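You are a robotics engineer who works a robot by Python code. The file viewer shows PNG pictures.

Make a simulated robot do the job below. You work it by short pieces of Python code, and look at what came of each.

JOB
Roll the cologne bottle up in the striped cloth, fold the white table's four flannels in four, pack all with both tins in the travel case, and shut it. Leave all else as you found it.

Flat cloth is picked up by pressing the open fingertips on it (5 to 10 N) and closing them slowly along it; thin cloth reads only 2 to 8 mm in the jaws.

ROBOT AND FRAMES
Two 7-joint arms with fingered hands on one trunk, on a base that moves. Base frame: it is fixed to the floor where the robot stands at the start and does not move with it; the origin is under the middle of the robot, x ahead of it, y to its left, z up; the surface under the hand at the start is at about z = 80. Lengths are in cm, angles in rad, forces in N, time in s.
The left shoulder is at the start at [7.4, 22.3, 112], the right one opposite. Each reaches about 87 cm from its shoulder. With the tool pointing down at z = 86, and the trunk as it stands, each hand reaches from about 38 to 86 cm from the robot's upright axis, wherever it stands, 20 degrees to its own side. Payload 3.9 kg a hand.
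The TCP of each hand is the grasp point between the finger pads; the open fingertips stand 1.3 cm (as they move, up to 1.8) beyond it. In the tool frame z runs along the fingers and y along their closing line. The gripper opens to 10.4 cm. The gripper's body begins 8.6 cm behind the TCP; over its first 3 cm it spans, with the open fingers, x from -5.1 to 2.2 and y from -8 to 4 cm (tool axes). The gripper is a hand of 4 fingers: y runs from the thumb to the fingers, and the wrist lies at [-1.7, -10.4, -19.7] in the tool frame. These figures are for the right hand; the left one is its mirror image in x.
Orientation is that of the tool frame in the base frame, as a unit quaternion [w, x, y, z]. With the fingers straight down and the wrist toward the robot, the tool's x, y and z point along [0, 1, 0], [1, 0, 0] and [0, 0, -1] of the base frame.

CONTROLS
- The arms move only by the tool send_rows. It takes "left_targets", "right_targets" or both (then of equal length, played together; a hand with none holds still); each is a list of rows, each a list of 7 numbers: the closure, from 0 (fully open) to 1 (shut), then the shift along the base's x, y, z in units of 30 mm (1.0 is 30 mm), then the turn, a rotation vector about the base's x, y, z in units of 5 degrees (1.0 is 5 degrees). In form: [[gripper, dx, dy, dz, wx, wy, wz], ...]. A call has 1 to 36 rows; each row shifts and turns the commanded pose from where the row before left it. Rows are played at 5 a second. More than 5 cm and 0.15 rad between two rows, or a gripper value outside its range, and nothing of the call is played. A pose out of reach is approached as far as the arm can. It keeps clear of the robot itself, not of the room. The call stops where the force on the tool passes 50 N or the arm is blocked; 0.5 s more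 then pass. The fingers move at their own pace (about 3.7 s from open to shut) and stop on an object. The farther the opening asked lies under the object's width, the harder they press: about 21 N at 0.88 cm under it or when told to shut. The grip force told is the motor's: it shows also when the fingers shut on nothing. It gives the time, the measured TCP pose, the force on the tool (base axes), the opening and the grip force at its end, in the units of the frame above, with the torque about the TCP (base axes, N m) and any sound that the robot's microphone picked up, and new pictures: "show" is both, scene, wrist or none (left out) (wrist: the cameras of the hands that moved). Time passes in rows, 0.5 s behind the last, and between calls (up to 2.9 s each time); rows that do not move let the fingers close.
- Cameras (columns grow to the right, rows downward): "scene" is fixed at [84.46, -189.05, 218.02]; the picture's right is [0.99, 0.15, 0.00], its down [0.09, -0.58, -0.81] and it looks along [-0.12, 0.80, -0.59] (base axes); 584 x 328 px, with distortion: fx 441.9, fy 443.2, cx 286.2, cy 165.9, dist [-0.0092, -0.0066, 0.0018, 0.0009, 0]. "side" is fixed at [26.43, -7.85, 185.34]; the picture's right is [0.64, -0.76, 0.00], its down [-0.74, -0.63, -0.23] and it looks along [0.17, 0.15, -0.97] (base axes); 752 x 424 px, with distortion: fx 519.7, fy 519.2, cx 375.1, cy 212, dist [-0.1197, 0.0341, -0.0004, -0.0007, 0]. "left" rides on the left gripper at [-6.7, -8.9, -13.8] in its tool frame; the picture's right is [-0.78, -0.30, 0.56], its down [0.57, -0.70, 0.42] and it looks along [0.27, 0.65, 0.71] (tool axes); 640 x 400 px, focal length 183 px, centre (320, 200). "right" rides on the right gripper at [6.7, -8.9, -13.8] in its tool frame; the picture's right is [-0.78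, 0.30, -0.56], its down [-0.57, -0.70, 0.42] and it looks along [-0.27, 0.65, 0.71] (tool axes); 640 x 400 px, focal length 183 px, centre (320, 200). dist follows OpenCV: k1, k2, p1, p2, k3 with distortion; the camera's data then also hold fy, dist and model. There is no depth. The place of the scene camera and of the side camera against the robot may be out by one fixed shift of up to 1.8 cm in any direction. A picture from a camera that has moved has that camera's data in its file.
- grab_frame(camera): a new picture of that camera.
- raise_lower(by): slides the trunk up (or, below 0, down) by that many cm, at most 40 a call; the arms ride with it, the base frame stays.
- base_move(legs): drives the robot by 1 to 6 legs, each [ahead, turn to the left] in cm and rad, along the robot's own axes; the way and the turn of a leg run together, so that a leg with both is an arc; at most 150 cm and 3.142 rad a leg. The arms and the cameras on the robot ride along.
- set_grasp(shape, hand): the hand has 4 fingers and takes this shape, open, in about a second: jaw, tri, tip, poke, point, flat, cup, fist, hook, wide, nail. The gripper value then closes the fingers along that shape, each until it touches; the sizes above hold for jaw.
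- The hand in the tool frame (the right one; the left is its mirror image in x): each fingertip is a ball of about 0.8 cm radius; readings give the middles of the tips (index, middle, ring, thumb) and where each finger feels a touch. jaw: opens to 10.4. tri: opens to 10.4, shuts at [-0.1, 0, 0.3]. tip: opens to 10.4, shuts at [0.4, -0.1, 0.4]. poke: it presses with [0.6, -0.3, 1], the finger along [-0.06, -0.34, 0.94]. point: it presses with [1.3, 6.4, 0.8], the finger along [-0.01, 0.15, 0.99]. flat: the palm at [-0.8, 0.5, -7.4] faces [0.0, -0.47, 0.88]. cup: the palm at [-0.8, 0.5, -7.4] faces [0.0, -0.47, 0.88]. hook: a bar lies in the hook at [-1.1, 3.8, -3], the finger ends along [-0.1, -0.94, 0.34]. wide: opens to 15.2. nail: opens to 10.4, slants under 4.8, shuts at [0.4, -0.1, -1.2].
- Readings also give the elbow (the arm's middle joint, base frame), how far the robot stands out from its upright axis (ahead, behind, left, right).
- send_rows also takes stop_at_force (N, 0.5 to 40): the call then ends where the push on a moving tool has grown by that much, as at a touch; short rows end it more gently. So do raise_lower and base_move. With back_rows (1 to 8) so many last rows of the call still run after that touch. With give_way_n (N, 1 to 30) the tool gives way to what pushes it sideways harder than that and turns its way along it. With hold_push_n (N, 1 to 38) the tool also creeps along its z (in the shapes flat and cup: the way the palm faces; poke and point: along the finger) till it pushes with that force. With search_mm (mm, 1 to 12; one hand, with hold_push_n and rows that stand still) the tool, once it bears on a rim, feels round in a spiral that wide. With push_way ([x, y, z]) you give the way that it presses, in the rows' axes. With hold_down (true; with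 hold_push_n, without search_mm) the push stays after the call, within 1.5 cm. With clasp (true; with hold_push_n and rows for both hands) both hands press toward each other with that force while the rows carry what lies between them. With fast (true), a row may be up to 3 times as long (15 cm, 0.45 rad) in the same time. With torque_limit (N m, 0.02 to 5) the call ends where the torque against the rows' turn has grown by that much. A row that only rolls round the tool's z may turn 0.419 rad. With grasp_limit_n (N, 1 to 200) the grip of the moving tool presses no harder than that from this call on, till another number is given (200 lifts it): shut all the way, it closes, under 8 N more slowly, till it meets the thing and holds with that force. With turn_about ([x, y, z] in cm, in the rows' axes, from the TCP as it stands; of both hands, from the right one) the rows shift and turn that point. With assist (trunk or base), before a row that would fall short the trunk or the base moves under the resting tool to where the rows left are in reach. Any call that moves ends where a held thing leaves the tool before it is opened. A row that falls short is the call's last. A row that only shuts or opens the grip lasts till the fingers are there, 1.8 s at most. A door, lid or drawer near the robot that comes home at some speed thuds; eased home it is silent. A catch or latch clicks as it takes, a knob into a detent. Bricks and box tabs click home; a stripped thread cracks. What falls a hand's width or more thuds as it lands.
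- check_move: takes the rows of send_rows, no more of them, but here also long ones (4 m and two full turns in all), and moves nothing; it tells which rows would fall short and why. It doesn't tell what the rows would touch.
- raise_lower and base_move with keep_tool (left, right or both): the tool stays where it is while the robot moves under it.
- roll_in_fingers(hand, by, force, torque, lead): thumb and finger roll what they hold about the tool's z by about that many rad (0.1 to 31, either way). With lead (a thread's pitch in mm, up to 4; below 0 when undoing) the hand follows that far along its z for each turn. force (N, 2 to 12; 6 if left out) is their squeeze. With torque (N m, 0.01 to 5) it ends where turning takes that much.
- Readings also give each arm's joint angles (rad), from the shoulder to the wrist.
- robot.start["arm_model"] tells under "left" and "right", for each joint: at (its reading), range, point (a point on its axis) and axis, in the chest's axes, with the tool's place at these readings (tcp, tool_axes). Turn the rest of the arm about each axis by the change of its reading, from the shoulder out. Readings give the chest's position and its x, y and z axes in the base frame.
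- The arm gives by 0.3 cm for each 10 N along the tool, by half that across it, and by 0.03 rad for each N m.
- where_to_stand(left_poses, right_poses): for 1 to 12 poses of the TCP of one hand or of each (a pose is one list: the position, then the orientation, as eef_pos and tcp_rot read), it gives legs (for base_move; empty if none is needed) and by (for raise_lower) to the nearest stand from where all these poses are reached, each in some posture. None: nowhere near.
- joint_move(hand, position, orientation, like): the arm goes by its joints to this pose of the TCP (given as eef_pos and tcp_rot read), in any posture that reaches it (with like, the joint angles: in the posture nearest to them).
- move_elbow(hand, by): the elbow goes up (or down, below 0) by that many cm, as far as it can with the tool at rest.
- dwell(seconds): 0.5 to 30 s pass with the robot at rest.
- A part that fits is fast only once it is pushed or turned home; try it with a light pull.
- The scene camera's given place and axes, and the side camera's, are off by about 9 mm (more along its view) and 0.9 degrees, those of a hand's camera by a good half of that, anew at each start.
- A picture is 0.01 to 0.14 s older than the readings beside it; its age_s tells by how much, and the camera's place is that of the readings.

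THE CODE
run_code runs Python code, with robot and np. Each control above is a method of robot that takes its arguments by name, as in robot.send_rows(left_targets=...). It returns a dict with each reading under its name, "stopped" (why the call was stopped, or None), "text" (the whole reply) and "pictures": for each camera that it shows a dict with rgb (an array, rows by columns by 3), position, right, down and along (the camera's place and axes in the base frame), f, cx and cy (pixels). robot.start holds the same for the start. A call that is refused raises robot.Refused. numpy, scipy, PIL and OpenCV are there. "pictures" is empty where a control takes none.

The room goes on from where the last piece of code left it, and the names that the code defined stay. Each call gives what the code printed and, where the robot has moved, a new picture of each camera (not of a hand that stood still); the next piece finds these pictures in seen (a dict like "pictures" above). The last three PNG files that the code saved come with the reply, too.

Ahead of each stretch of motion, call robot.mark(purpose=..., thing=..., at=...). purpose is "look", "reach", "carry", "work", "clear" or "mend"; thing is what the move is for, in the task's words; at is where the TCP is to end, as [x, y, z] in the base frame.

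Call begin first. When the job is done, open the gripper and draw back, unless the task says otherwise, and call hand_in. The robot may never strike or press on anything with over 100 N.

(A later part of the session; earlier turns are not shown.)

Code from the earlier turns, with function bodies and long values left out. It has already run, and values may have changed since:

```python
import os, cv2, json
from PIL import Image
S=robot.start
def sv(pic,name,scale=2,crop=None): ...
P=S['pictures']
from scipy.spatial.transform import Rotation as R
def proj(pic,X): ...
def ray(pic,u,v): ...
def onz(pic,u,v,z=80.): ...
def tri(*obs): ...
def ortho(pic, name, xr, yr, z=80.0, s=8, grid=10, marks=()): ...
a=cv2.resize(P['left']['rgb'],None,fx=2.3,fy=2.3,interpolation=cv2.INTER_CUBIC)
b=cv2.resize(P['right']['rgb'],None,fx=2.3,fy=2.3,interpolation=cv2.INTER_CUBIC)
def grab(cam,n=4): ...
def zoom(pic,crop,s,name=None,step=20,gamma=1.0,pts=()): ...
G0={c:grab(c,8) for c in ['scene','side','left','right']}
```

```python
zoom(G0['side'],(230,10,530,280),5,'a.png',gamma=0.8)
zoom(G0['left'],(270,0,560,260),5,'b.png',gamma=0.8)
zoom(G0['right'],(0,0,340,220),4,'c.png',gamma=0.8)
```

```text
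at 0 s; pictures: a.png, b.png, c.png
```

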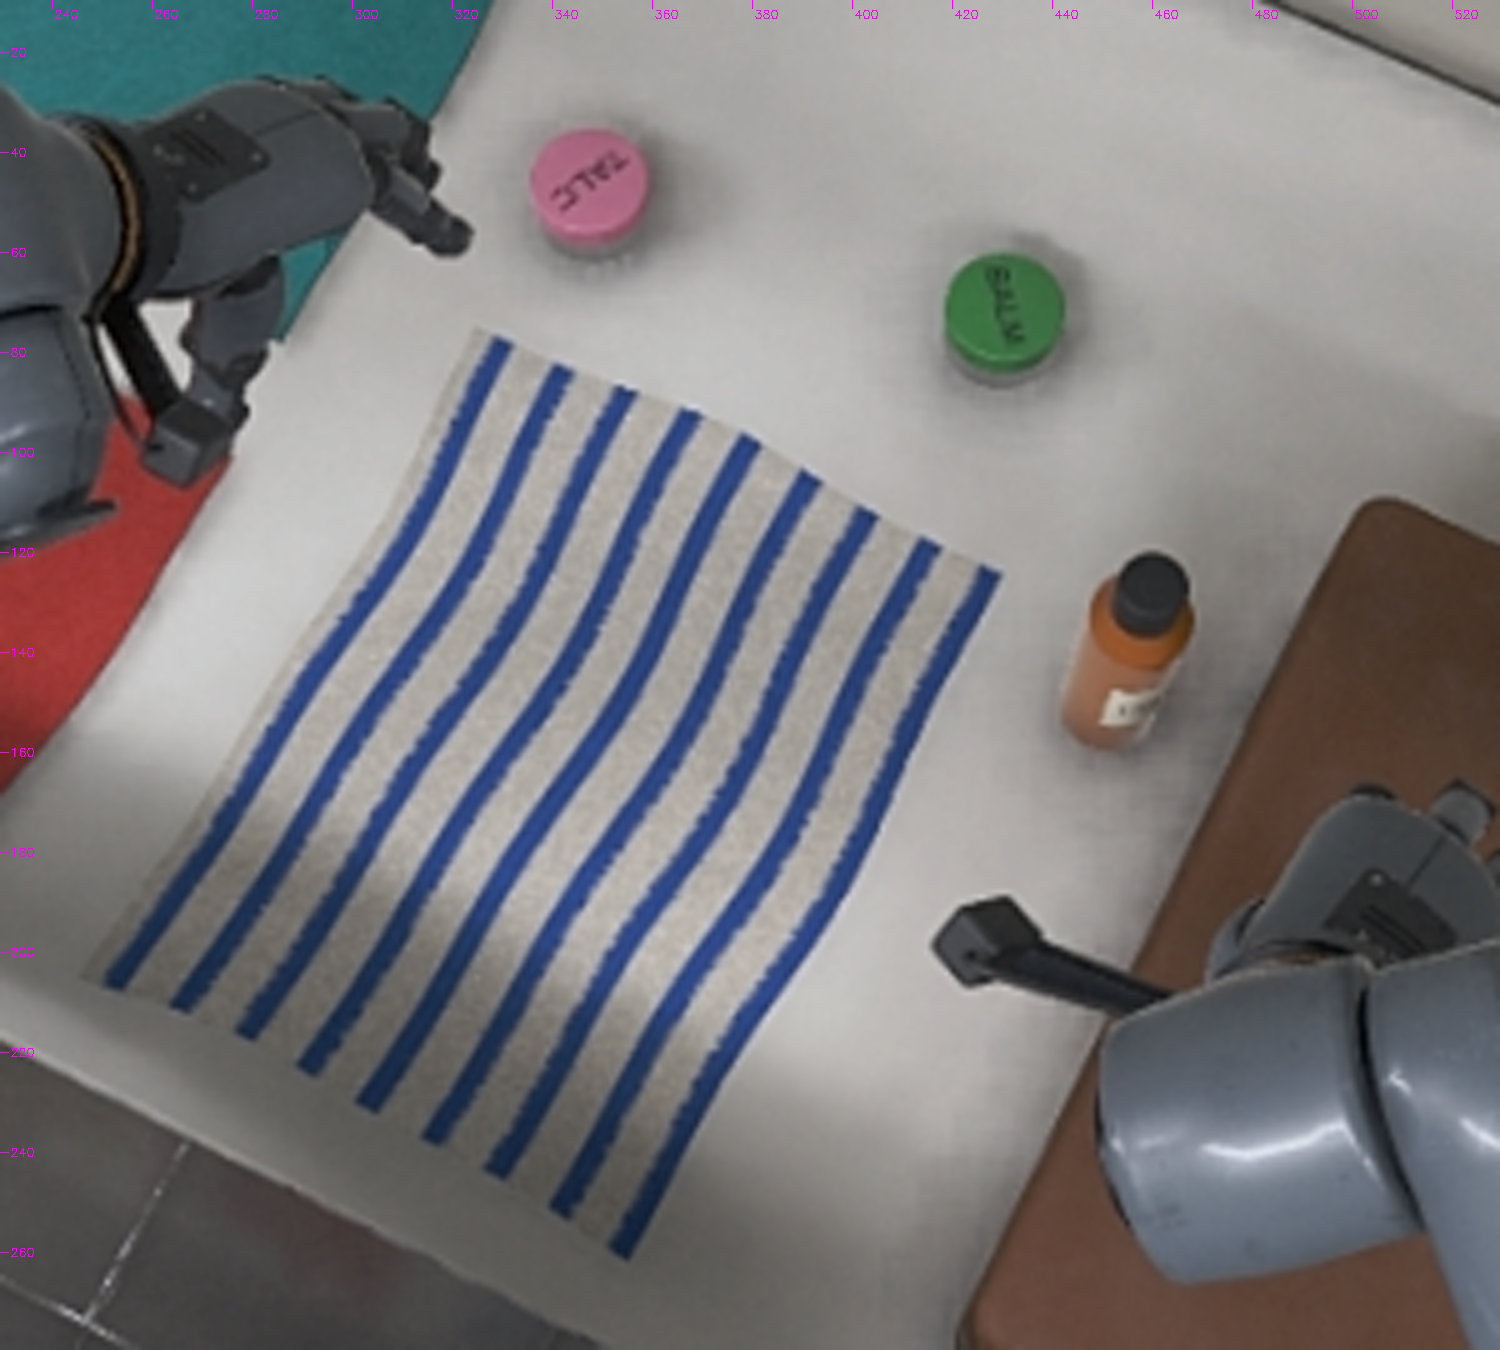

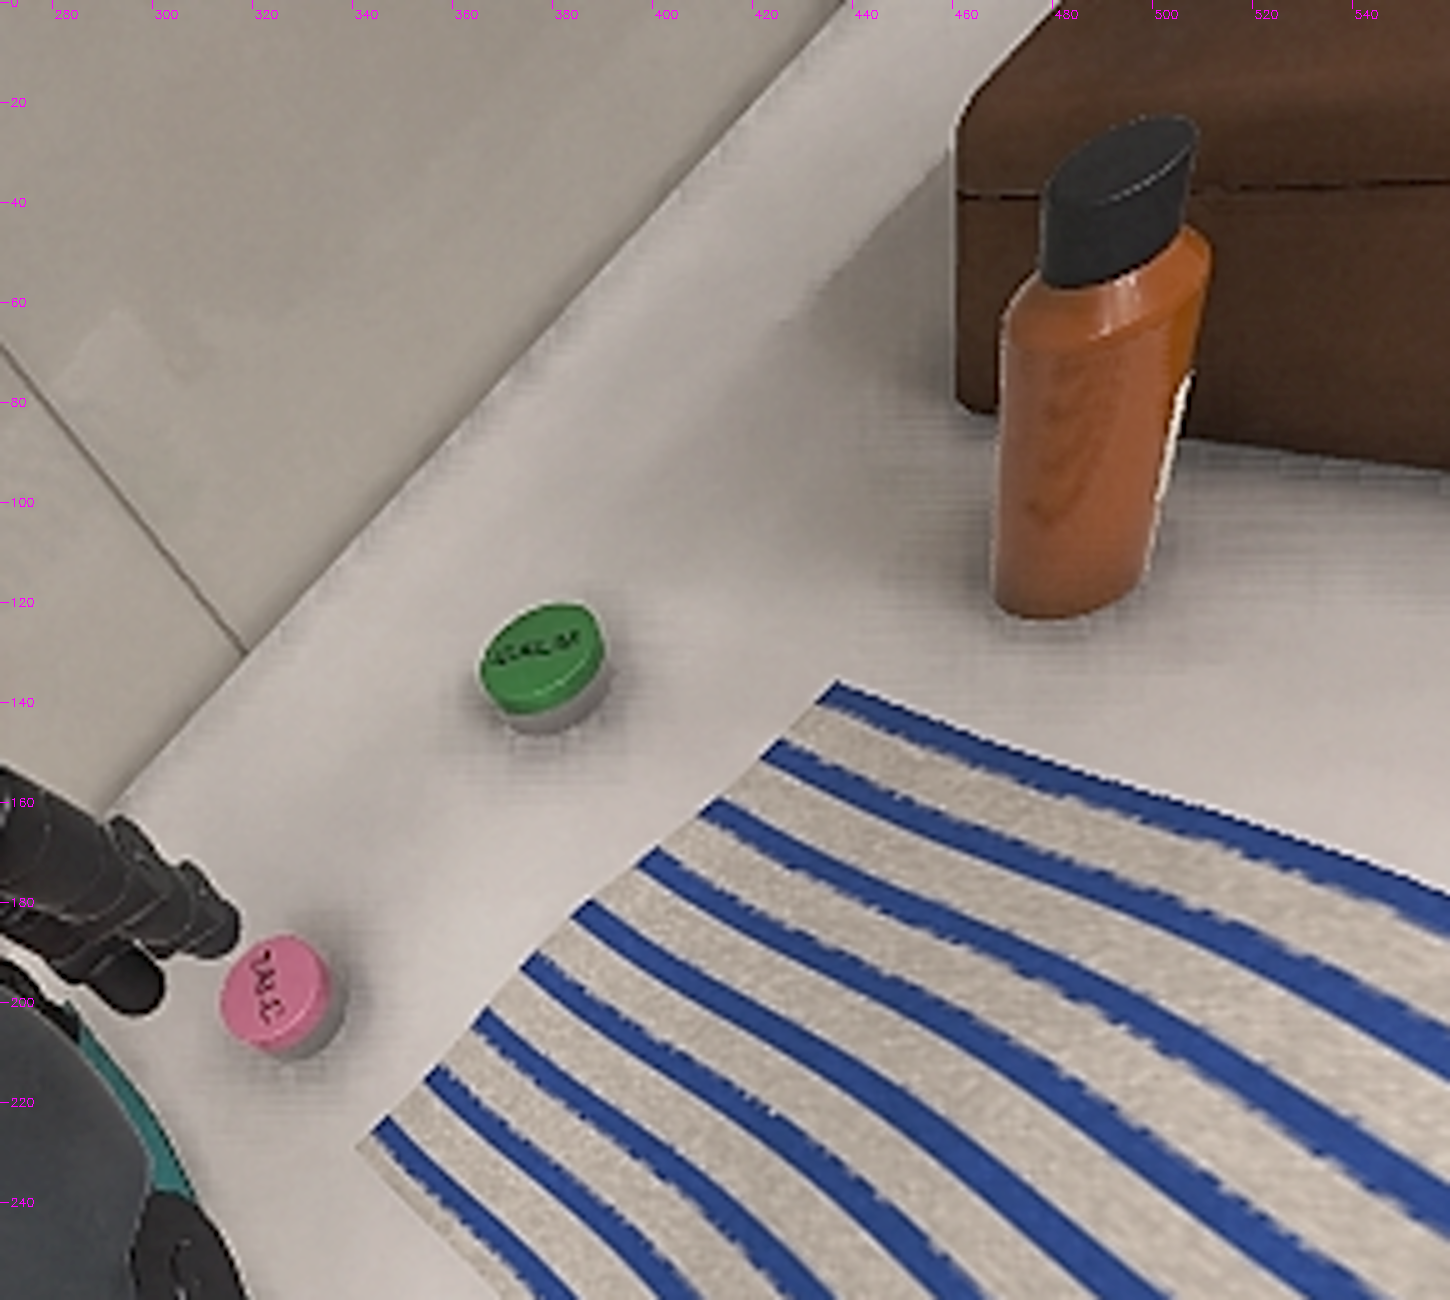

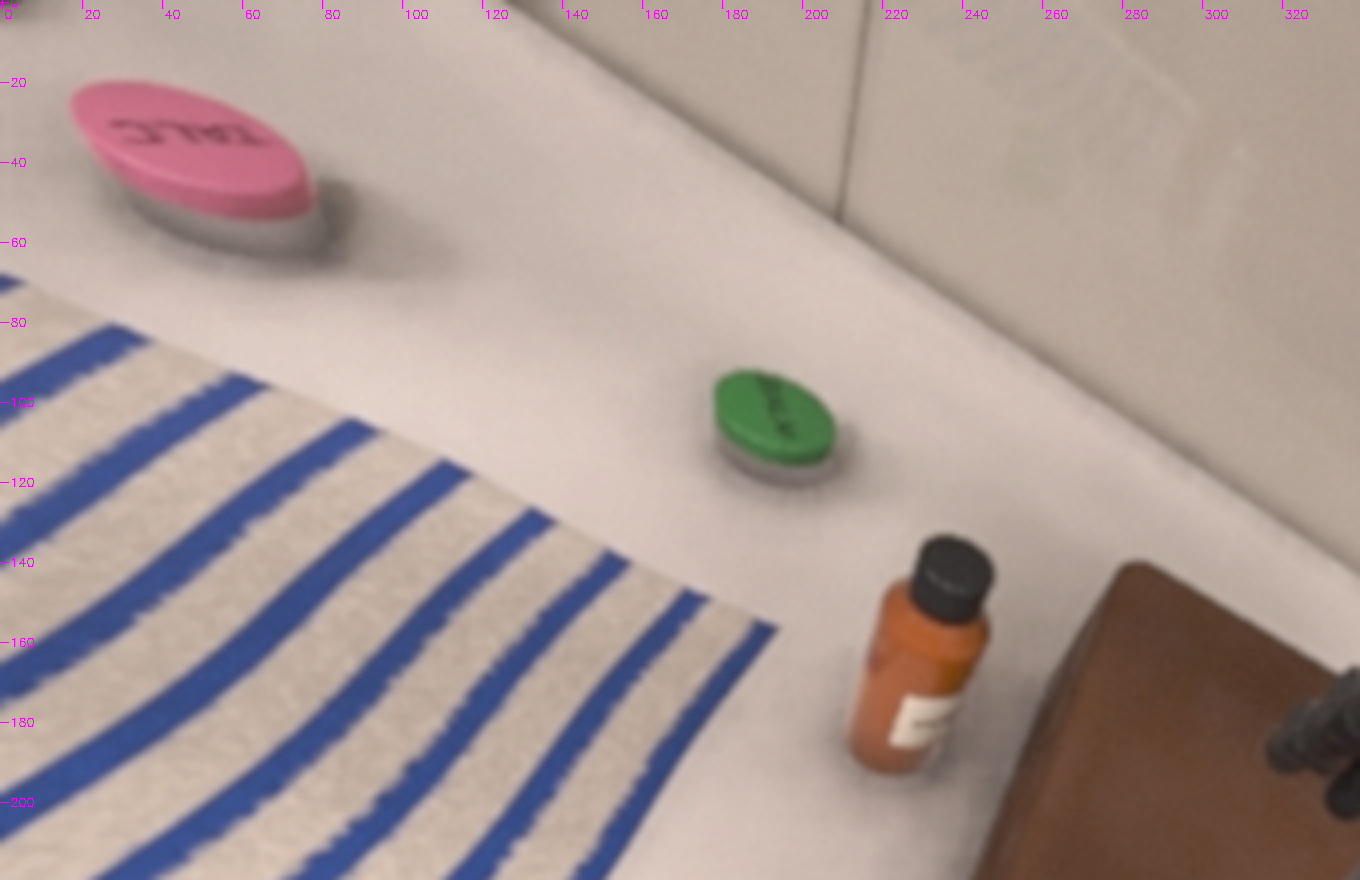

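```python
from scipy.optimize import least_squares
def Z(o,s): return lambda c,r:(o[0]+(c+.5)/s-.5,o[1]+(r+.5)/s-.5)
sd=Z((230,10),5);lf=Z((270,0),5);rt=Z((0,0),4);sc=Z((230,70),7);lf2=Z((130,200),6);sd2=Z((480,280),6);sd0=Z((0,0),2)
pts={
'A':(0,{'side':sd(1003,573),'left':lf(836,679),'right':rt(780,627)}),
's8':(0,{'side':sd(933,541),'left':lf(770,748),'right':rt(698,592)}),
's7':(0,{'side':sd(871,510),'left':lf(706,807),'right':rt(621,556)}),
's6':(0,{'side':sd(813,475),'left':lf(647,855),'right':rt(544,514)}),
's5':(0,{'side':sd(752,438),'left':lf(580,908),'right':rt(460,466)}),
's4':(0,{'side':sd(692,410),'left':lf(528,960),'right':rt(365,424)}),
's3':(0,{'side':sd(627,387),'left':lf(479,1018),'right':rt(252,378)}),
's2':(0,{'side':sd(565,367),'left':lf(432,1073),'right':rt(133,331)}),
's1':(0,{'side':sd(504,340),'left':lf(380,1124),'scene':sc(540,452)}),
'B':(0,{'side':sd(475,325),'left':lf(355,1146)}),
'nr':(0,{'side':sd(630,1262),'scene':sc(141,631)}),
'pink':(1,{'side':sd(589,181),'left':lf(273,991),'right':rt(183,135),'scene':sc(632,425)}),
'green':(1,{'side':sd(1005,306),'left':lf(541,650),'right':rt(773,410),'scene':sc(699,549)}),
'cap':(1,{'side':sd(1153,584),'left':lf(1118,163),'right':rt(955,567),'scene':sc(545,518)}),
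'tealNL':(0,{'left':lf2(694,912),'scene':sc(447,267)}),
'tealFL':(0,{'left':lf2(593,353),'scene':sc(712,251)}),
'redFL':(0,{'left':lf2(723,1022),'scene':sc(406,267)}),
'yelFR':(0,{'left':lf2(613,1144),'scene':sc(398,242),'side':sd0(330,87)}),
'tabFR':(2,{'scene':sc(1232,1210),'side':sd0(1496,267)}),
'wall':(2,{'left':lf(247,655),'right':rt(839,221)}),
'hdl':(1,{'side':sd2(190,365),'scene':sc(122,793)}),
}
def corr(pic,c):
    p=dict(pic);Rm=R.from_rotvec(np.radians(c[3:6])).as_matrix()
    p['position']=pic['position']+c[:3]
    for k in('right','down','along'):p[k]=Rm@pic[k]
    return p
cams=['scene','side','left','right']
names=list(pts)
X0=[tri(*[(G0[c],*uv) for c,uv in pts[n][1].items()])[0] for n in names]
def res(p):
    C=p[:24].reshape(4,6);zt=p[24];X=p[25:].reshape(-1,3);r=[]
    pc={c:corr(G0[c],C[i]) for i,c in enumerate(cams)}
    for n,x in zip(names,X):
        for c,uv in pts[n][1].items(): r+=list((proj(pc[c],x)-uv)/0.5)
        if pts[n][0]==0:r.append((x[2]-zt-0.2)/0.1)
        if pts[n][0]==2:r.append((x[2]-zt)/0.1)
    for i,c in enumerate(cams):
        r+=list(C[i,:3]/(1.0 if i<2 else 0.35))+list(C[i,3:]/(0.55 if i<2 else 0.4))
    r.append((zt-80)/0.5)
    return np.array(r)
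sol=least_squares(res,np.r_[np.zeros(24),80,np.ravel(X0)],loss='soft_l1')
CC={c:sol.x[6*i:6*i+6] for i,c in enumerate(cams)}
print(CC,sol.x[24],np.abs(sol.fun).max(),np.std(sol.fun))
XP=dict(zip(names,sol.x[25:].reshape(-1,3)))
for n in names:print(n,XP[n])
GC={c:corr(G0[c],CC[c]) for c in cams}
for uv in [sd0(10,198),sd0(1296,848),sd0(1496,267),sd0(150,0)]: print(onz(GC['side'],*uv,sol.x[24]))
for uv in [sc(93,1282),sc(1232,1210),sc(770,99)]: print(onz(GC['scene'],*uv,sol.x[24]))
```

```text
{'scene': array([-1.04,  0.47,  0.09,  0.37,  0.03, -0.1 ]), 'side': array([-1.16, -0.22,  0.35,  0.13,  0.07, -0.1 ]), 'left': array([ 0.  ,  0.27, -0.5 , -0.13, -0.08,  0.67]), 'right': array([ 0.2 , -0.33,  0.31, -0.31, -0.13,  0.11])} 80.00606515824639 1.665389992301823 0.42935333970914913
A [66.91 11.45 80.27]
s8 [66.06 14.8  80.22]
s7 [65.49 17.87 80.17]
s6 [65.09 20.8  80.24]
s5 [64.82 24.01 80.19]
s4 [64.1  26.9  80.19]
s3 [63.11 29.86 80.19]
s2 [62.14 32.66 80.17]
s1 [61.35 35.65 80.22]
B [61.1  37.09 80.21]
nr [33.48  4.36 80.21]
pink [68.62 36.8  83.05]
green [75.63 18.72 83.13]
cap [64.85  4.31 93.74]
tealNL [48.63 67.6  80.2 ]
tealFL [73.62 74.18 80.23]
redFL [45.32 66.29 80.22]
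yelFR [43.53 71.78 80.21]
tabFR [113.72 -45.88  79.99]
wall [96.44 30.03 79.97]
hdl [ 39.89 -27.82  89.79]
[ 9.06 92.52 80.01]
[ 45.8  -61.68  80.01]
[113.7  -45.86  80.01]
[37.74 99.34 80.01]
[ 45.55 -62.61  80.01]
[113.73 -45.96  80.01]
[ 76.72 109.13  80.01]
at 0 s; pictures: none, as the robot has not moved
```

```python
TH=np.radians(13.4)
RT=R.from_euler('z',TH).as_matrix()
def B(p): return np.asarray(p,float)@RT.T   # table frame -> base
def T(p): return np.asarray(p,float)@RT     # base -> table frame
def orthoT(pic,name,ur,vr,z=80.2,s=10,grid=5,marks=(),gamma=1.0):
    p=dict(pic)
    for k in('position','right','down','along'):p[k]=T(pic[k])
    if gamma!=1: p['rgb']=(255*(pic['rgb']/255.)**gamma).astype(np.uint8)
    return ortho(p,name,ur,vr,z,s,grid,marks)
def cam(c,n=4): return corr(grab(c,n),CC[c] if c in('scene','side') else np.zeros(6))
for n in names:print(n,T(XP[n]))
orthoT(GC['side'],'a.png',(20,105),(-75,92),80.2,9)
orthoT(GC['side'],'b.png',(20,90),(-75,0),91.3,14)
orthoT(GC['scene'],'c.png',(20,90),(-75,0),91.3,14)
# bottle diameter
def dia(pic,a,b,X):
    d1,d2=ray(pic,*a),ray(pic,*b);return 2*np.linalg.norm(X-pic['position'])*np.sin(np.arccos(d1@d2)/2)
print(dia(GC['side'],sd(1091,605),sd(1192,632),XP['cap']-[0,0,4]),dia(GC['side'],sd(1118,575),sd(1189,595),XP['cap']))
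print(dia(GC['side'],sd(530,175),sd(649,190),XP['pink']),dia(GC['side'],sd(945,305),sd(1065,318),XP['green']))
for uv in [lf(958,197),lf(1448,183)]:
    d=T(ray(GC['left'],*uv));p=T(GC['left']['position']);print('seam',p+d*(-17.5-p[1])/d[1])
for uv in [lf(1200,441),lf(1448,468)]: print('foot',T(onz(GC['left'],*uv,80)))
for uv in [sc(205,1210),sc(785,1176)]: print('foot R',T(onz(GC['scene'],*uv,80)))
```

```text
A [67.74 -4.36 80.27]
s8 [67.69 -0.91 80.22]
s7 [67.84  2.21 80.17]
s6 [68.13  5.15 80.24]
s5 [68.62  8.34 80.19]
s4 [68.59 11.31 80.19]
s3 [68.31 14.42 80.19]
s2 [68.02 17.36 80.17]
s1 [67.94 20.46 80.22]
B [68.04 21.92 80.21]
nr [33.58 -3.51 80.21]
pink [75.28 19.9  83.05]
green [77.91  0.68 83.13]
cap [ 64.09 -10.84  93.74]
tealNL [62.97 54.49 80.2 ]
tealFL [88.8  55.1  80.23]
redFL [59.45 53.99 80.22]
yelFR [58.98 59.74 80.21]
tabFR [ 99.99 -70.98  79.99]
wall [100.78   6.87  79.97]
hdl [ 32.36 -36.3   89.79]
4.117933598910105 2.7984693332123545
5.319378288874677 5.276159479118565
seam [ 73.26 -17.5   88.24]
seam [ 60.57 -17.5   88.02]
foot [ 64.47 -17.19  80.  ]
foot [ 58.14 -17.25  80.  ]
foot R [ 36.71 -66.01  80.  ]
foot R [ 72.97 -65.96  80.  ]
at 0 s; pictures: a.png, b.png, c.png
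```

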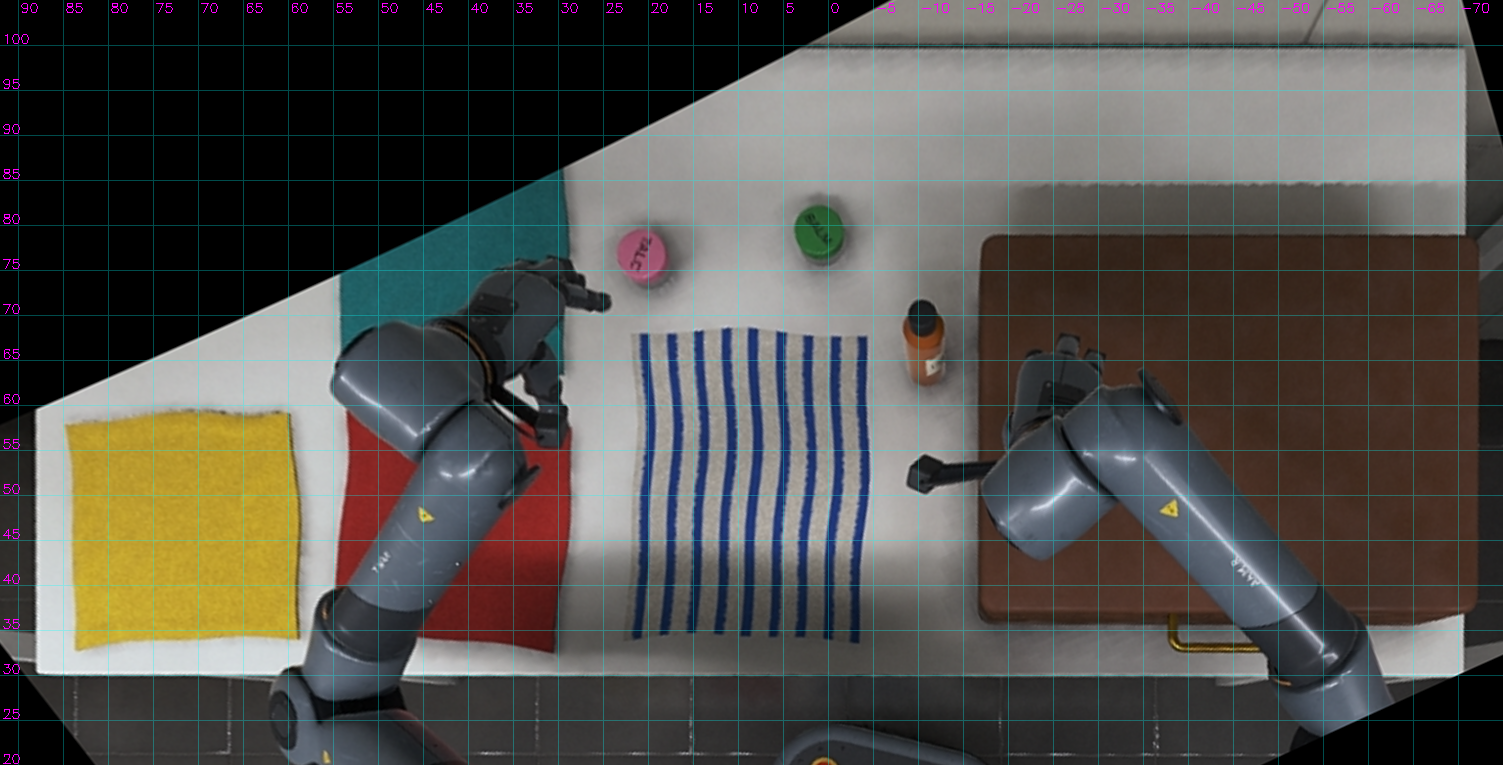

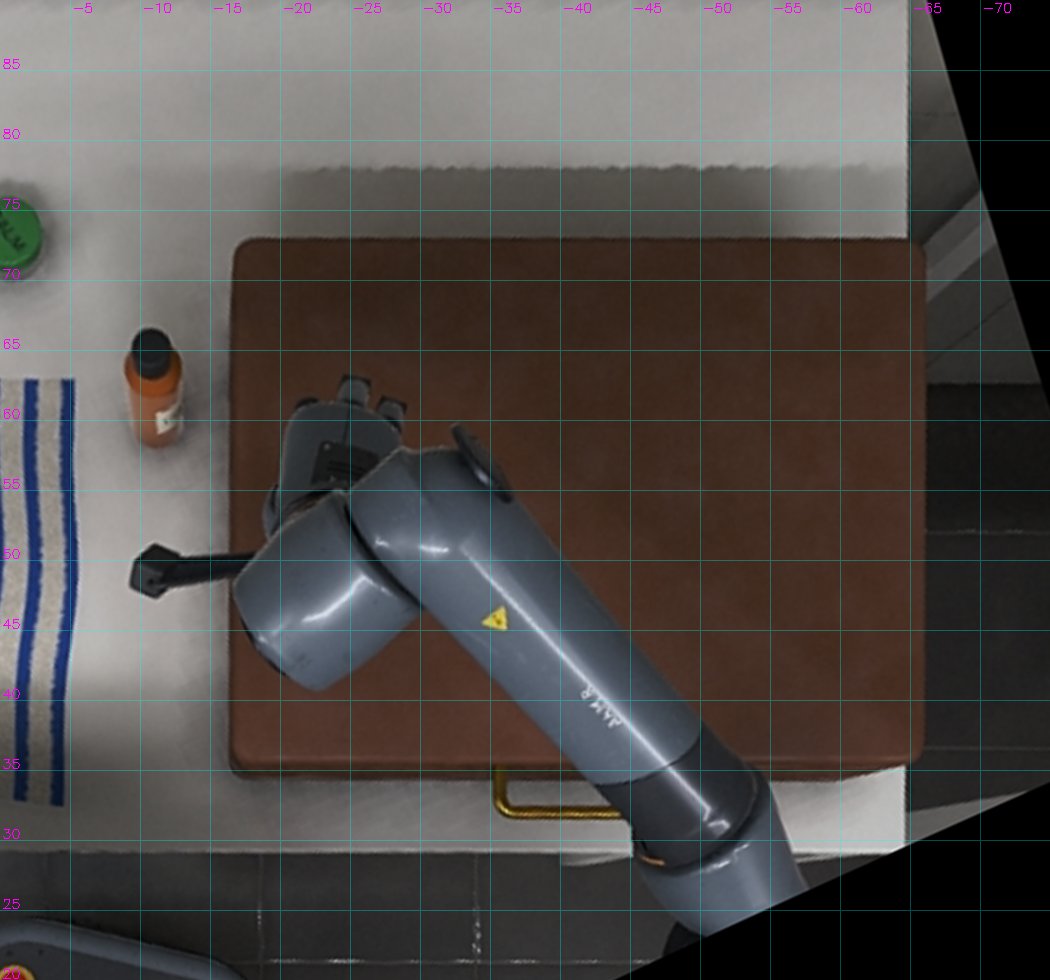

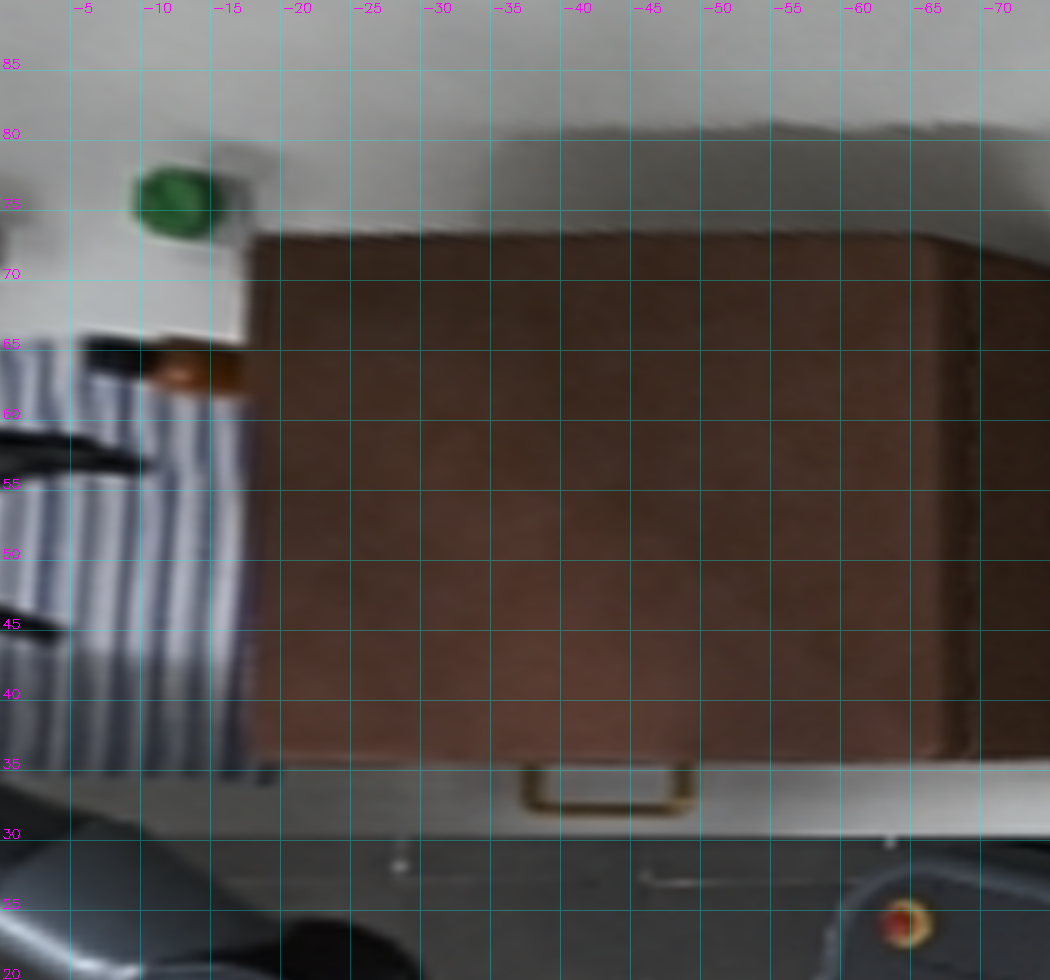

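```python
AM=S['arm_model']
def fk(h,q):
    m=AM[h];Rm=np.eye(3);t=np.zeros(3);P_=[];A_=[]
    for i in range(7):
        a=np.array(m['axis'][i]);a=a/np.linalg.norm(a);p=np.array(m['point'][i])
        P_.append(Rm@p+t);A_.append(Rm@a)
        Ri=R.from_rotvec(a*(q[i]-m['at'][i])).as_matrix()
        t=t+Rm@(p-Ri@p);Rm=Rm@Ri
    return Rm@np.array(m['tcp'])+t,Rm@np.array(m['tool_axes']).T,np.array(P_),np.array(A_)
def ik(h,p,Rt,q0,it=150,marg=0.08):
    lo,hi=np.array(AM[h]['range']).T;lo=lo+marg;hi=hi-marg;q=np.clip(np.array(q0,float),lo,hi);mid=(lo+hi)/2
    for k in range(it):
        x,Rm,P_,A_=fk(h,q)
        e=np.r_[(p-x)/30,R.from_matrix(Rt@Rm.T).as_rotvec()]
        if np.linalg.norm(e)<1e-3 and k>3:break
        J=np.vstack([np.cross(A_,x-P_).T/30,A_.T])
        w=1/(1+np.abs((hi-lo)**2*(2*q-hi-lo)/(4*(hi-q+.02)**2*(q-lo+.02)**2)))
        Jw=J*w;dq=Jw.T@np.linalg.solve(J@Jw.T+1e-3*np.eye(6),e)
        q=np.clip(q+dq*min(1,0.3/(np.abs(dq).max()+1e-9)),lo,hi)
    return q,np.linalg.norm(e)
def Rz(a):return R.from_euler('z',a,degrees=True).as_matrix()
def Ry(a):return R.from_euler('y',a,degrees=True).as_matrix()
def Rx(a):return R.from_euler('x',a,degrees=True).as_matrix()
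DOWN=np.array([[0,1,0],[1,0,0],[0,0,-1.]]).T
def O(yaw=0,pitch=0,roll=0):
    # table frame. pitch>0: fingertips swing toward tool y (away); roll>0: fingertips swing to the left
    return Rz(yaw)@Rx(roll)@Ry(-pitch)@DOWN
def quatB(Rt):
    q=R.from_matrix(RT@Rt).as_quat();return [float(q[3]),*map(float,q[:3])]
def poseB(p,Rt):return [*map(float,B(p)),*quatB(Rt)]
LAST=dict(S)
def cur(h):
    q=LAST[h+'_tcp_rot'];return T(LAST[h+'_eef_pos']),RT.T@R.from_quat([*q[1:],q[0]]).as_matrix()
def toChest(p,Rt,base):
    # base=(u,v,heading deg in table frame,chest z)
    Rb=Rz(base[2]);return Rb.T@(np.array(p,float)-[base[0],base[1],base[3]]),Rb.T@Rt
def trace(h,poses,base,q0=None,verbose=True):
    q=np.array(LAST[h+'_joint angles'] if q0 is None else q0);out=[]
    x,Rm,_,_=fk(h,q)
    for p,Rt in poses:
        pc,Rc=toChest(p,Rt,base);dr=R.from_matrix(Rc@Rm.T).as_rotvec()
        n=int(max(np.linalg.norm(pc-x)/5,np.linalg.norm(dr)/0.25))+1
        for k in range(1,n+1): q,e=ik(h,x+(pc-x)*k/n,R.from_rotvec(dr*k/n).as_matrix()@Rm,q,60)
        x,Rm=pc,Rc;P_=fk(h,q)[2]@Rz(base[2]).T+[base[0],base[1],base[3]]
        out.append((q,e))
        if verbose:print(h,np.array(p),'e%.3f'%e,q,'elb',P_[3],'wr',P_[5])
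    return out
for h in('left','right'):print(cur(h))
for cz in (112,125,135):
  for h,v in(('left',10),('right',-10)):
    o=trace(h,[((u,v,81),O()) for u in (50,45,40,36,32,28,40,60,70,75,80,84,88)],(0,0,0,cz),verbose=False)
    print(cz,h,[round(e,2) for q,e in o])
```

```text
(array([56.89, 20.46, 99.57]), array([[ 0.23,  0.97, -0.01],
       [ 0.97, -0.23, -0.  ],
       [-0.  , -0.01, -1.  ]]))
(array([ 49.95, -21.17, 101.81]), array([[ 0.23,  0.97,  0.  ],
       [ 0.97, -0.23, -0.  ],
       [-0.  ,  0.  , -1.  ]]))
112 left [np.float64(0.0), np.float64(0.0), np.float64(0.0), np.float64(0.0), np.float64(0.06), np.float64(0.13), np.float64(0.0), np.float64(0.0), np.float64(0.0), np.float64(0.0), np.float64(0.0), np.float64(0.07), np.float64(0.19)]
112 right [np.float64(0.0), np.float64(0.0), np.float64(0.0), np.float64(0.0), np.float64(0.08), np.float64(0.14), np.float64(0.0), np.float64(0.53), np.float64(0.85), np.float64(1.02), np.float64(0.0), np.float64(0.1), np.float64(0.21)]
125 left [np.float64(0.0), np.float64(0.0), np.float64(0.0), np.float64(0.0), np.float64(0.0), np.float64(0.0), np.float64(0.0), np.float64(0.0), np.float64(0.0), np.float64(0.0), np.float64(0.07), np.float64(0.19), np.float64(0.3)]
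125 right [np.float64(0.0), np.float64(0.0), np.float64(0.0), np.float64(0.0), np.float64(0.0), np.float64(0.0), np.float64(0.0), np.float64(0.0), np.float64(0.0), np.float64(0.0), np.float64(0.1), np.float64(0.21), np.float64(0.32)]
135 left [np.float64(0.0), np.float64(0.0), np.float64(0.0), np.float64(0.0), np.float64(0.0), np.float64(0.0), np.float64(0.0), np.float64(0.0), np.float64(0.0), np.float64(0.08), np.float64(0.22), np.float64(0.33), np.float64(0.44)]
135 right [np.float64(0.0), np.float64(0.0), np.float64(0.0), np.float64(0.0), np.float64(0.0), np.float64(0.0), np.float64(0.0), np.float64(0.0), np.float64(0.0), np.float64(0.11), np.float64(0.24), np.float64(0.35), np.float64(0.46)]
at 0 s; pictures: none, as the robot has not moved
```

```python
for base in [(-7,-1,0,112),(-7,-1,0,120)]:
    print(base)
    trace('left',[((60,0,94),O(0,0,-55)),((64.1,-10.2,86.7),O(0,0,-68)),((60,-6,94),O(0,0,-50)),((46.5,9.3,83),O(0,0,22)),((42,16,90),O(0,0,0)),((38,19,81.5),O()),((48,19,88),O(0,-30))],base)
    trace('right',[((45,-12,98),O()),((38,-1,81.5),O()),((48,-1,88),O(0,-30)),((40,9,82),O(0,28)),((40,9,78.5),O(0,28)),((66,9,78.5),O(0,28))],base)
```

```text
(-7, -1, 0, 112)
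left [60  0 94] e0.000 [ 0.55  0.17 -0.18  1.7   0.73 -1.14  0.8 ] elb [18.41 23.77 89.13] wr [ 49.56  17.06 103.9 ]
left [ 64.1 -10.2  86.7] e0.000 [ 0.64  0.03 -0.28  1.26  0.91 -0.7   0.65] elb [20.09 18.96 90.41] wr [53.66  8.65 92.51]
left [60 -6 94] e0.000 [ 0.62  0.11 -0.31  1.64  0.57 -1.13  0.91] elb [19.98 21.28 90.21] wr [ 49.56  10.14 105.35]
left [46.5  9.3 83. ] e0.000 [ 0.54  0.47 -0.88  1.96 -0.02 -1.82  0.83] elb [17.64 30.64 90.37] wr [ 36.06   3.49 101.85]
left [42 16 90] e0.000 [ 0.23  0.48 -0.38  2.37  0.22 -1.8   0.66] elb [ 9.8  33.19 87.25] wr [ 31.56  17.68 109.66]
left [38.  19.  81.5] e0.000 [-0.15  0.24 -0.33  2.37 -0.04 -1.55  0.36] elb [-1.71 27.17 83.6 ] wr [ 27.56  20.68 101.16]
left [48 19 88] e0.000 [ 0.69  0.72 -0.47  1.82  0.94 -1.9   0.76] elb [20.41 37.   97.34] wr [ 48.78  20.68 110.24]
right [ 45 -12  98] e0.000 [ 0.94  1.03 -0.56  2.04 -2.19  1.63 -2.19] elb [ 21.41 -43.64 107.25] wr [ 34.55 -13.68 117.66]
right [38.  -1.  81.5] e0.000 [ 1.01  0.76 -1.13  2.08 -2.55  1.55 -1.71] elb [ 25.34 -37.01 103.36] wr [ 27.55  -2.68 101.16]
right [48 -1 88] e0.000 [ 1.07  0.46 -0.71  1.31 -2.2   1.77 -2.36] elb [ 28.22 -29.09 102.6 ] wr [ 48.78  -2.68 110.25]
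right [40  9 82] e0.000 [ 1.64  0.29 -1.73  1.87 -2.68  1.65 -1.01] elb [ 30.88 -19.14 114.57] wr [21.55  7.31 94.45]
right [40.   9.  78.5] e0.000 [ 1.64  0.21 -1.83  1.79 -2.69  1.61 -0.93] elb [ 30.57 -17.18 113.55] wr [21.55  7.31 90.95]
right [66.   9.  78.5] e0.000 [ 1.49  0.14 -1.71  0.85 -2.7   0.89 -1.4 ] elb [ 29.96 -16.2  109.12] wr [47.55  7.32 90.95]
(-7, -1, 0, 120)
left [60  0 94] e0.000 [ 0.46  0.13 -0.2   1.59  0.75 -1.    0.66] elb [16.02 23.24 95.48] wr [ 49.56  17.06 103.9 ]
left [ 64.1 -10.2  86.7] e0.000 [ 0.66  0.01 -0.27  1.02  1.13 -0.59  0.36] elb [20.35 18.37 98.7 ] wr [53.66  8.65 92.51]
left [60 -6 94] e0.000 [ 0.53  0.09 -0.35  1.54  0.57 -0.97  0.81] elb [17.56 21.28 96.38] wr [ 49.56  10.14 105.35]
left [46.5  9.3 83. ] e0.000 [ 0.33  0.3  -0.81  1.78 -0.28 -1.61  0.73] elb [11.9  26.99 93.93] wr [ 36.06   3.49 101.85]
left [42 16 90] e0.000 [ 0.04  0.38 -0.42  2.26  0.04 -1.57  0.57] elb [ 4.08 30.79 92.83] wr [ 31.56  17.68 109.66]
left [38.  19.  81.5] e0.000 [-0.23  0.4  -0.42  2.23 -0.04 -1.27  0.52] elb [-4.53 31.26 93.06] wr [ 27.56  20.68 101.16]
left [48 19 88] e0.000 [ 0.53  0.52 -0.41  1.72  0.65 -1.84  0.6 ] elb [17.7  32.98 99.59] wr [ 48.78  20.68 110.24]
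right [ 45 -12  98] e0.000 [ 0.77  0.99 -0.62  2.07 -2.35  1.52 -2.17] elb [ 19.47 -43.9  111.19] wr [ 34.55 -13.68 117.66]
right [38.  -1.  81.5] e0.000 [ 1.04  0.72 -1.36  1.96 -2.64  1.39 -1.58] elb [ 25.86 -35.74 110.9 ] wr [ 27.55  -2.68 101.16]
right [48 -1 88] e0.000 [ 0.88  0.33 -0.59  1.27 -2.45  1.72 -2.46] elb [ 25.44 -27.36 104.69] wr [ 48.78  -2.68 110.25]
right [40  9 82] e0.000 [ 1.6   0.11 -1.92  1.68 -2.71  1.56 -0.85] elb [ 29.96 -15.06 119.38] wr [21.55  7.31 94.45]
right [40.   9.  78.5] e0.000 [ 1.57  0.03 -2.    1.58 -2.72  1.52 -0.79] elb [ 29.19 -13.31 117.58] wr [21.55  7.31 90.95]
right [66.   9.  78.5] e0.000 [ 1.35 -0.12 -1.85  0.43 -2.72  0.71 -1.33] elb [ 26.48 -10.97 111.34] wr [47.54  7.31 90.95]
at 0 s; pictures: none, as the robot has not moved
```

```python
from scipy.interpolate import PchipInterpolator, CubicSpline
from scipy.spatial.transform import Slerp, RotationSpline
GR={'left':0.,'right':0.}
LOG=[]
def upd(r,show=('left','right')):
    global LAST
    LAST=dict(LAST);LAST.update(r);LOG.append(r['text'])
    print('t',r.get('time_s'),'stopped:',r.get('stopped'))
    for h in show:
        if h+'_eef_pos' not in r: continue
        p,Rt=cur(h)
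        print(' ',h,p,'z',Rt[:,2],'y',Rt[:,1],'F',T(r[h+'_contact_force']),'w',r[h+'_grip_width'],'gf',r[h+'_grasp_force'],'elb',T(r[h+'_elbow']))
    known=('time_s','eef_pos','tcp_rot','contact_force','_torque','grip_width','grasp_force','_shape','_fingertips','joint angles','_elbow','trunk travel','robot x','stands out','chest ')
    for l in r['text'].split('\n'):
        if l.strip() and not any(k in l.split(':')[0] for k in known): print('   >',l)
    return r
def baseT():
    x,y,a=LAST['robot x, y, heading'];p=T([x,y,0]);return (p[0],p[1],np.degrees(a-TH),LAST['chest position'][2])
def plan(h,wps,v=3.5,w=0.125,n=None,ease=True,start=None,g0=None):
    """wps: (pos,R,grip) in the table frame; smooth path through them"""
    p0,R0=cur(h) if start is None else start
    Ps=[p0];Rs=[R0];Gs=[GR[h] if g0 is None else g0]
    for p,Rt,g in wps:
        Ps.append(Ps[-1] if p is None else np.array(p,float));Rs.append(Rs[-1] if Rt is None else Rt);Gs.append(Gs[-1] if g is None else g)
    Ps=np.array(Ps);s=[0];rv=[np.zeros(3)]
    for i in range(1,len(Ps)):
        a=R.from_matrix(Rs[i]@Rs[i-1].T).magnitude()
        s.append(s[-1]+max(np.linalg.norm(Ps[i]-Ps[i-1])/v,a/w,abs(Gs[i]-Gs[i-1])/0.06,0.3))
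    s=np.array(s);fp=PchipInterpolator(s,Ps);sl=Slerp(s,R.from_matrix(np.array(Rs)))
    N=n or int(np.ceil(s[-1]*(1.15 if ease else 1)+(0.7 if ease else -1e-6)))
    while True:
        t=np.arange(1,N+1)/N
        if ease and N>2:
            k=min(2.0/N,0.4);tt=np.linspace(0,1,401);sp=np.clip(np.minimum(tt,1-tt)/k,0,1)*0.75+0.25;c=np.r_[0,np.cumsum((sp[1:]+sp[:-1])/2)];t=np.interp(t,tt,c/c[-1])
        ss=np.clip(t*s[-1],0,s[-1]);PP=fp(ss);RR=sl(ss).as_matrix();GG=np.interp(ss,s,Gs)
        dp=np.linalg.norm(np.diff(np.vstack([p0,PP]),axis=0),axis=1).max()
        da=max(R.from_matrix(b@a.T).magnitude() for a,b in zip([R0]+list(RR[:-1]),RR))
        if dp<4.9 and da<0.147:break
        N+=1
    return [(PP[i],RR[i],float(GG[i])) for i in range(N)]
def torows(h,pl,start=None):
    p,Rt=cur(h) if start is None else start;rows=[]
    for q,Rq,g in pl:
        rows.append([float(np.clip(g,0,1)),*map(float,B(q-p)/3),*map(float,B(R.from_matrix(Rq@Rt.T).as_rotvec())/np.radians(5))]);p,Rt=q,Rq
    return rows
def mk(left=None,right=None,**k):
    W={h:x for h,x in(('left',left),('right',right)) if x is not None}
    pl={h:plan(h,x,**k) for h,x in W.items()}
    while len({len(x) for x in pl.values()})>1:
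        k=dict(k);k['n']=max(len(x) for x in pl.values());pl={h:plan(h,x,**k) for h,x in W.items()}
    return pl
def chk(pl):
    rows={h+'_targets':torows(h,x) for h,x in pl.items()}
    n=len(next(iter(rows.values())))
    if n>36:
        idx=sorted(set(list(range(1,n,2))+[n-1]));rows={h+'_targets':torows(h,[x[i] for i in idx]) for h,x in pl.items()}
    r=robot.check_move(**rows);print(n,'rows:',r['text'] if isinstance(r,dict) else r);return r
def run(pl,**k):
    rows={h:torows(h,x) for h,x in pl.items()};n=len(next(iter(rows.values())))
    for i in range(0,n,36):
        r=robot.send_rows(**{h+'_targets':x[i:i+36] for h,x in rows.items()},**k)
        for h in rows:GR[h]=rows[h][min(i+35,n-1)][0]
        upd(r,tuple(rows))
        if r['stopped']:break
    return r
def go(left=None,right=None,v=3.5,w=0.125,n=None,ease=True,**k): return run(mk(left,right,v=v,w=w,n=n,ease=ease),**k)
def mark(purpose,thing,at):robot.mark(purpose=purpose,thing=thing,at=[round(float(x),1) for x in B(at)])
mark('reach','cologne bottle',(64.1,-10.2,86.7))
upd(robot.raise_lower(by=8))
upd(robot.base_move(legs=[[-5,0.229]]))
print(baseT())
pl=mk(left=[((62,8,97),O(0,0,-45),0.15),((64.1,-2.5,89.8),O(0,0,-68),0.2)]);chk(pl)
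```

```text
t 1.5 stopped: None
  left [ 56.9   20.5  107.52] z [-0.01 -0.   -1.  ] y [ 0.97 -0.23 -0.01] F [-0.44 -0.1   0.1 ] w 10.37 gf 0.1 elb [ 24.85  42.72 106.89]
  right [ 50.04 -21.13 109.7 ] z [-0. -0. -1.] y [ 0.97 -0.23  0.  ] F [0.05 0.19 0.  ] w 10.37 gf 0.0 elb [ 20.75 -46.68 118.08]
t 3.1 stopped: None
  left [ 45.84  33.45 107.59] z [-0. -0. -1.] y [ 1.   -0.01 -0.  ] F [ 0.17 -0.14  0.  ] w 10.37 gf 0.0 elb [  9.73  47.74 106.91]
  right [ 48.47  -8.68 109.87] z [ 0. -0. -1.] y [ 1.   -0.01  0.  ] F [-0.14 -0.17  0.4 ] w 10.37 gf 0.0 elb [ 25.79 -40.18 118.11]
(np.float64(-5.3026572848190785), np.float64(0.48200178397506754), np.float64(-0.33656227101722974), 120.04)
16 rows: every row is in reach
left fingertips at the last pose, as now bent (base frame): [[68.9, 13.0, 90.8], [68.8, 13.8, 88.6], [68.6, 15.1, 86.6], [57.2, 10.9, 89.8]]
at 3 s; pictures: scene, right, left, side
```

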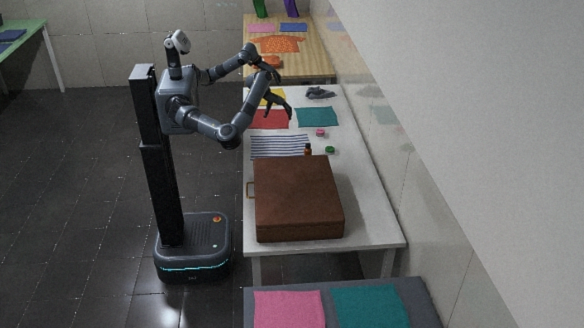

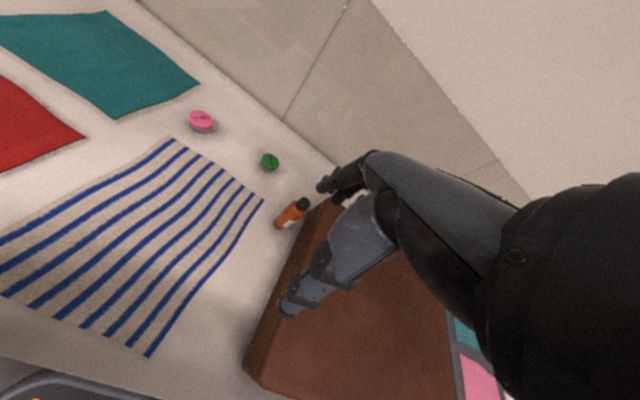

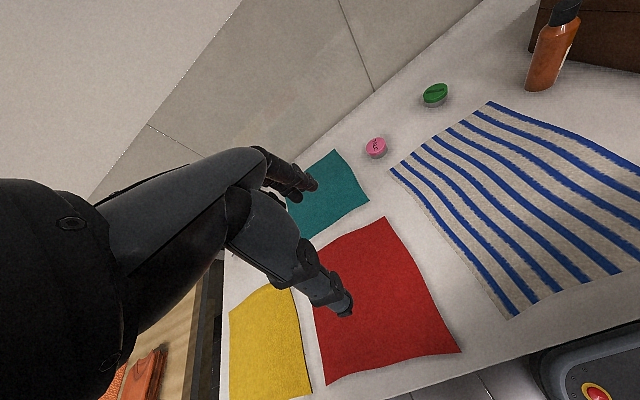

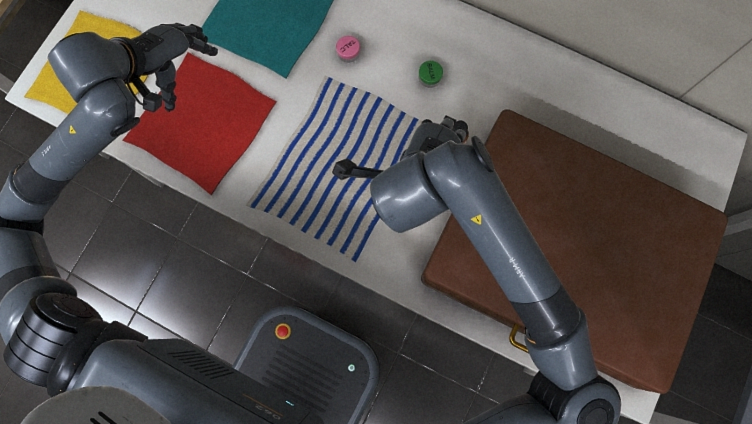

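```python
print(LAST['chest position'],LAST['chest axes'])
G1={c:cam(c,3) for c in('side','left','right')}
run(pl)
print(LAST['left_fingertips'])
L=cam('left',3);Rr=cam('right',3);Sd=cam('side',3)
bt=[B((64.09,-10.84,z)) for z in(80,86.7,90,93.74)]
zoom(L,(200,0,600,330),3,'a.png',pts=proj(L,np.array(bt)))
a=orthoT(G1['left'],None,(25,95),(-20,90),80.2,10);b=orthoT(G1['right'],None,(25,95),(-20,90),80.2,10)
Image.fromarray(np.vstack([a,b])).save('b.png')
orthoT(G1['side'],'c.png',(25,95),(-20,90),80.2,10)
```

```text
[-4.98, -0.52, 120.04] [[0.9741, 0.226, 0.0007], [-0.226, 0.9741, -0.0005], [-0.0008, 0.0004, 1.0]]
t 6.8 stopped: None
  left [64.22 -2.54 89.77] z [ 0.   -0.93 -0.37] y [ 1.  0. -0.] F [0.06 0.7  0.2 ] w 8.32 gf 0.1 elb [19.87 26.   96.7 ]
   > left joints allow a turn about the tool's z of: [0.873, -1.745]
[[-0.97, 4.88, 0.4], [1.11, 4.84, 0.4], [3.44, 4.91, -0.08], [-0.03, -5.05, 0.32]]
at 7 s; pictures: scene, left, side, a.png, b.png, c.png
```

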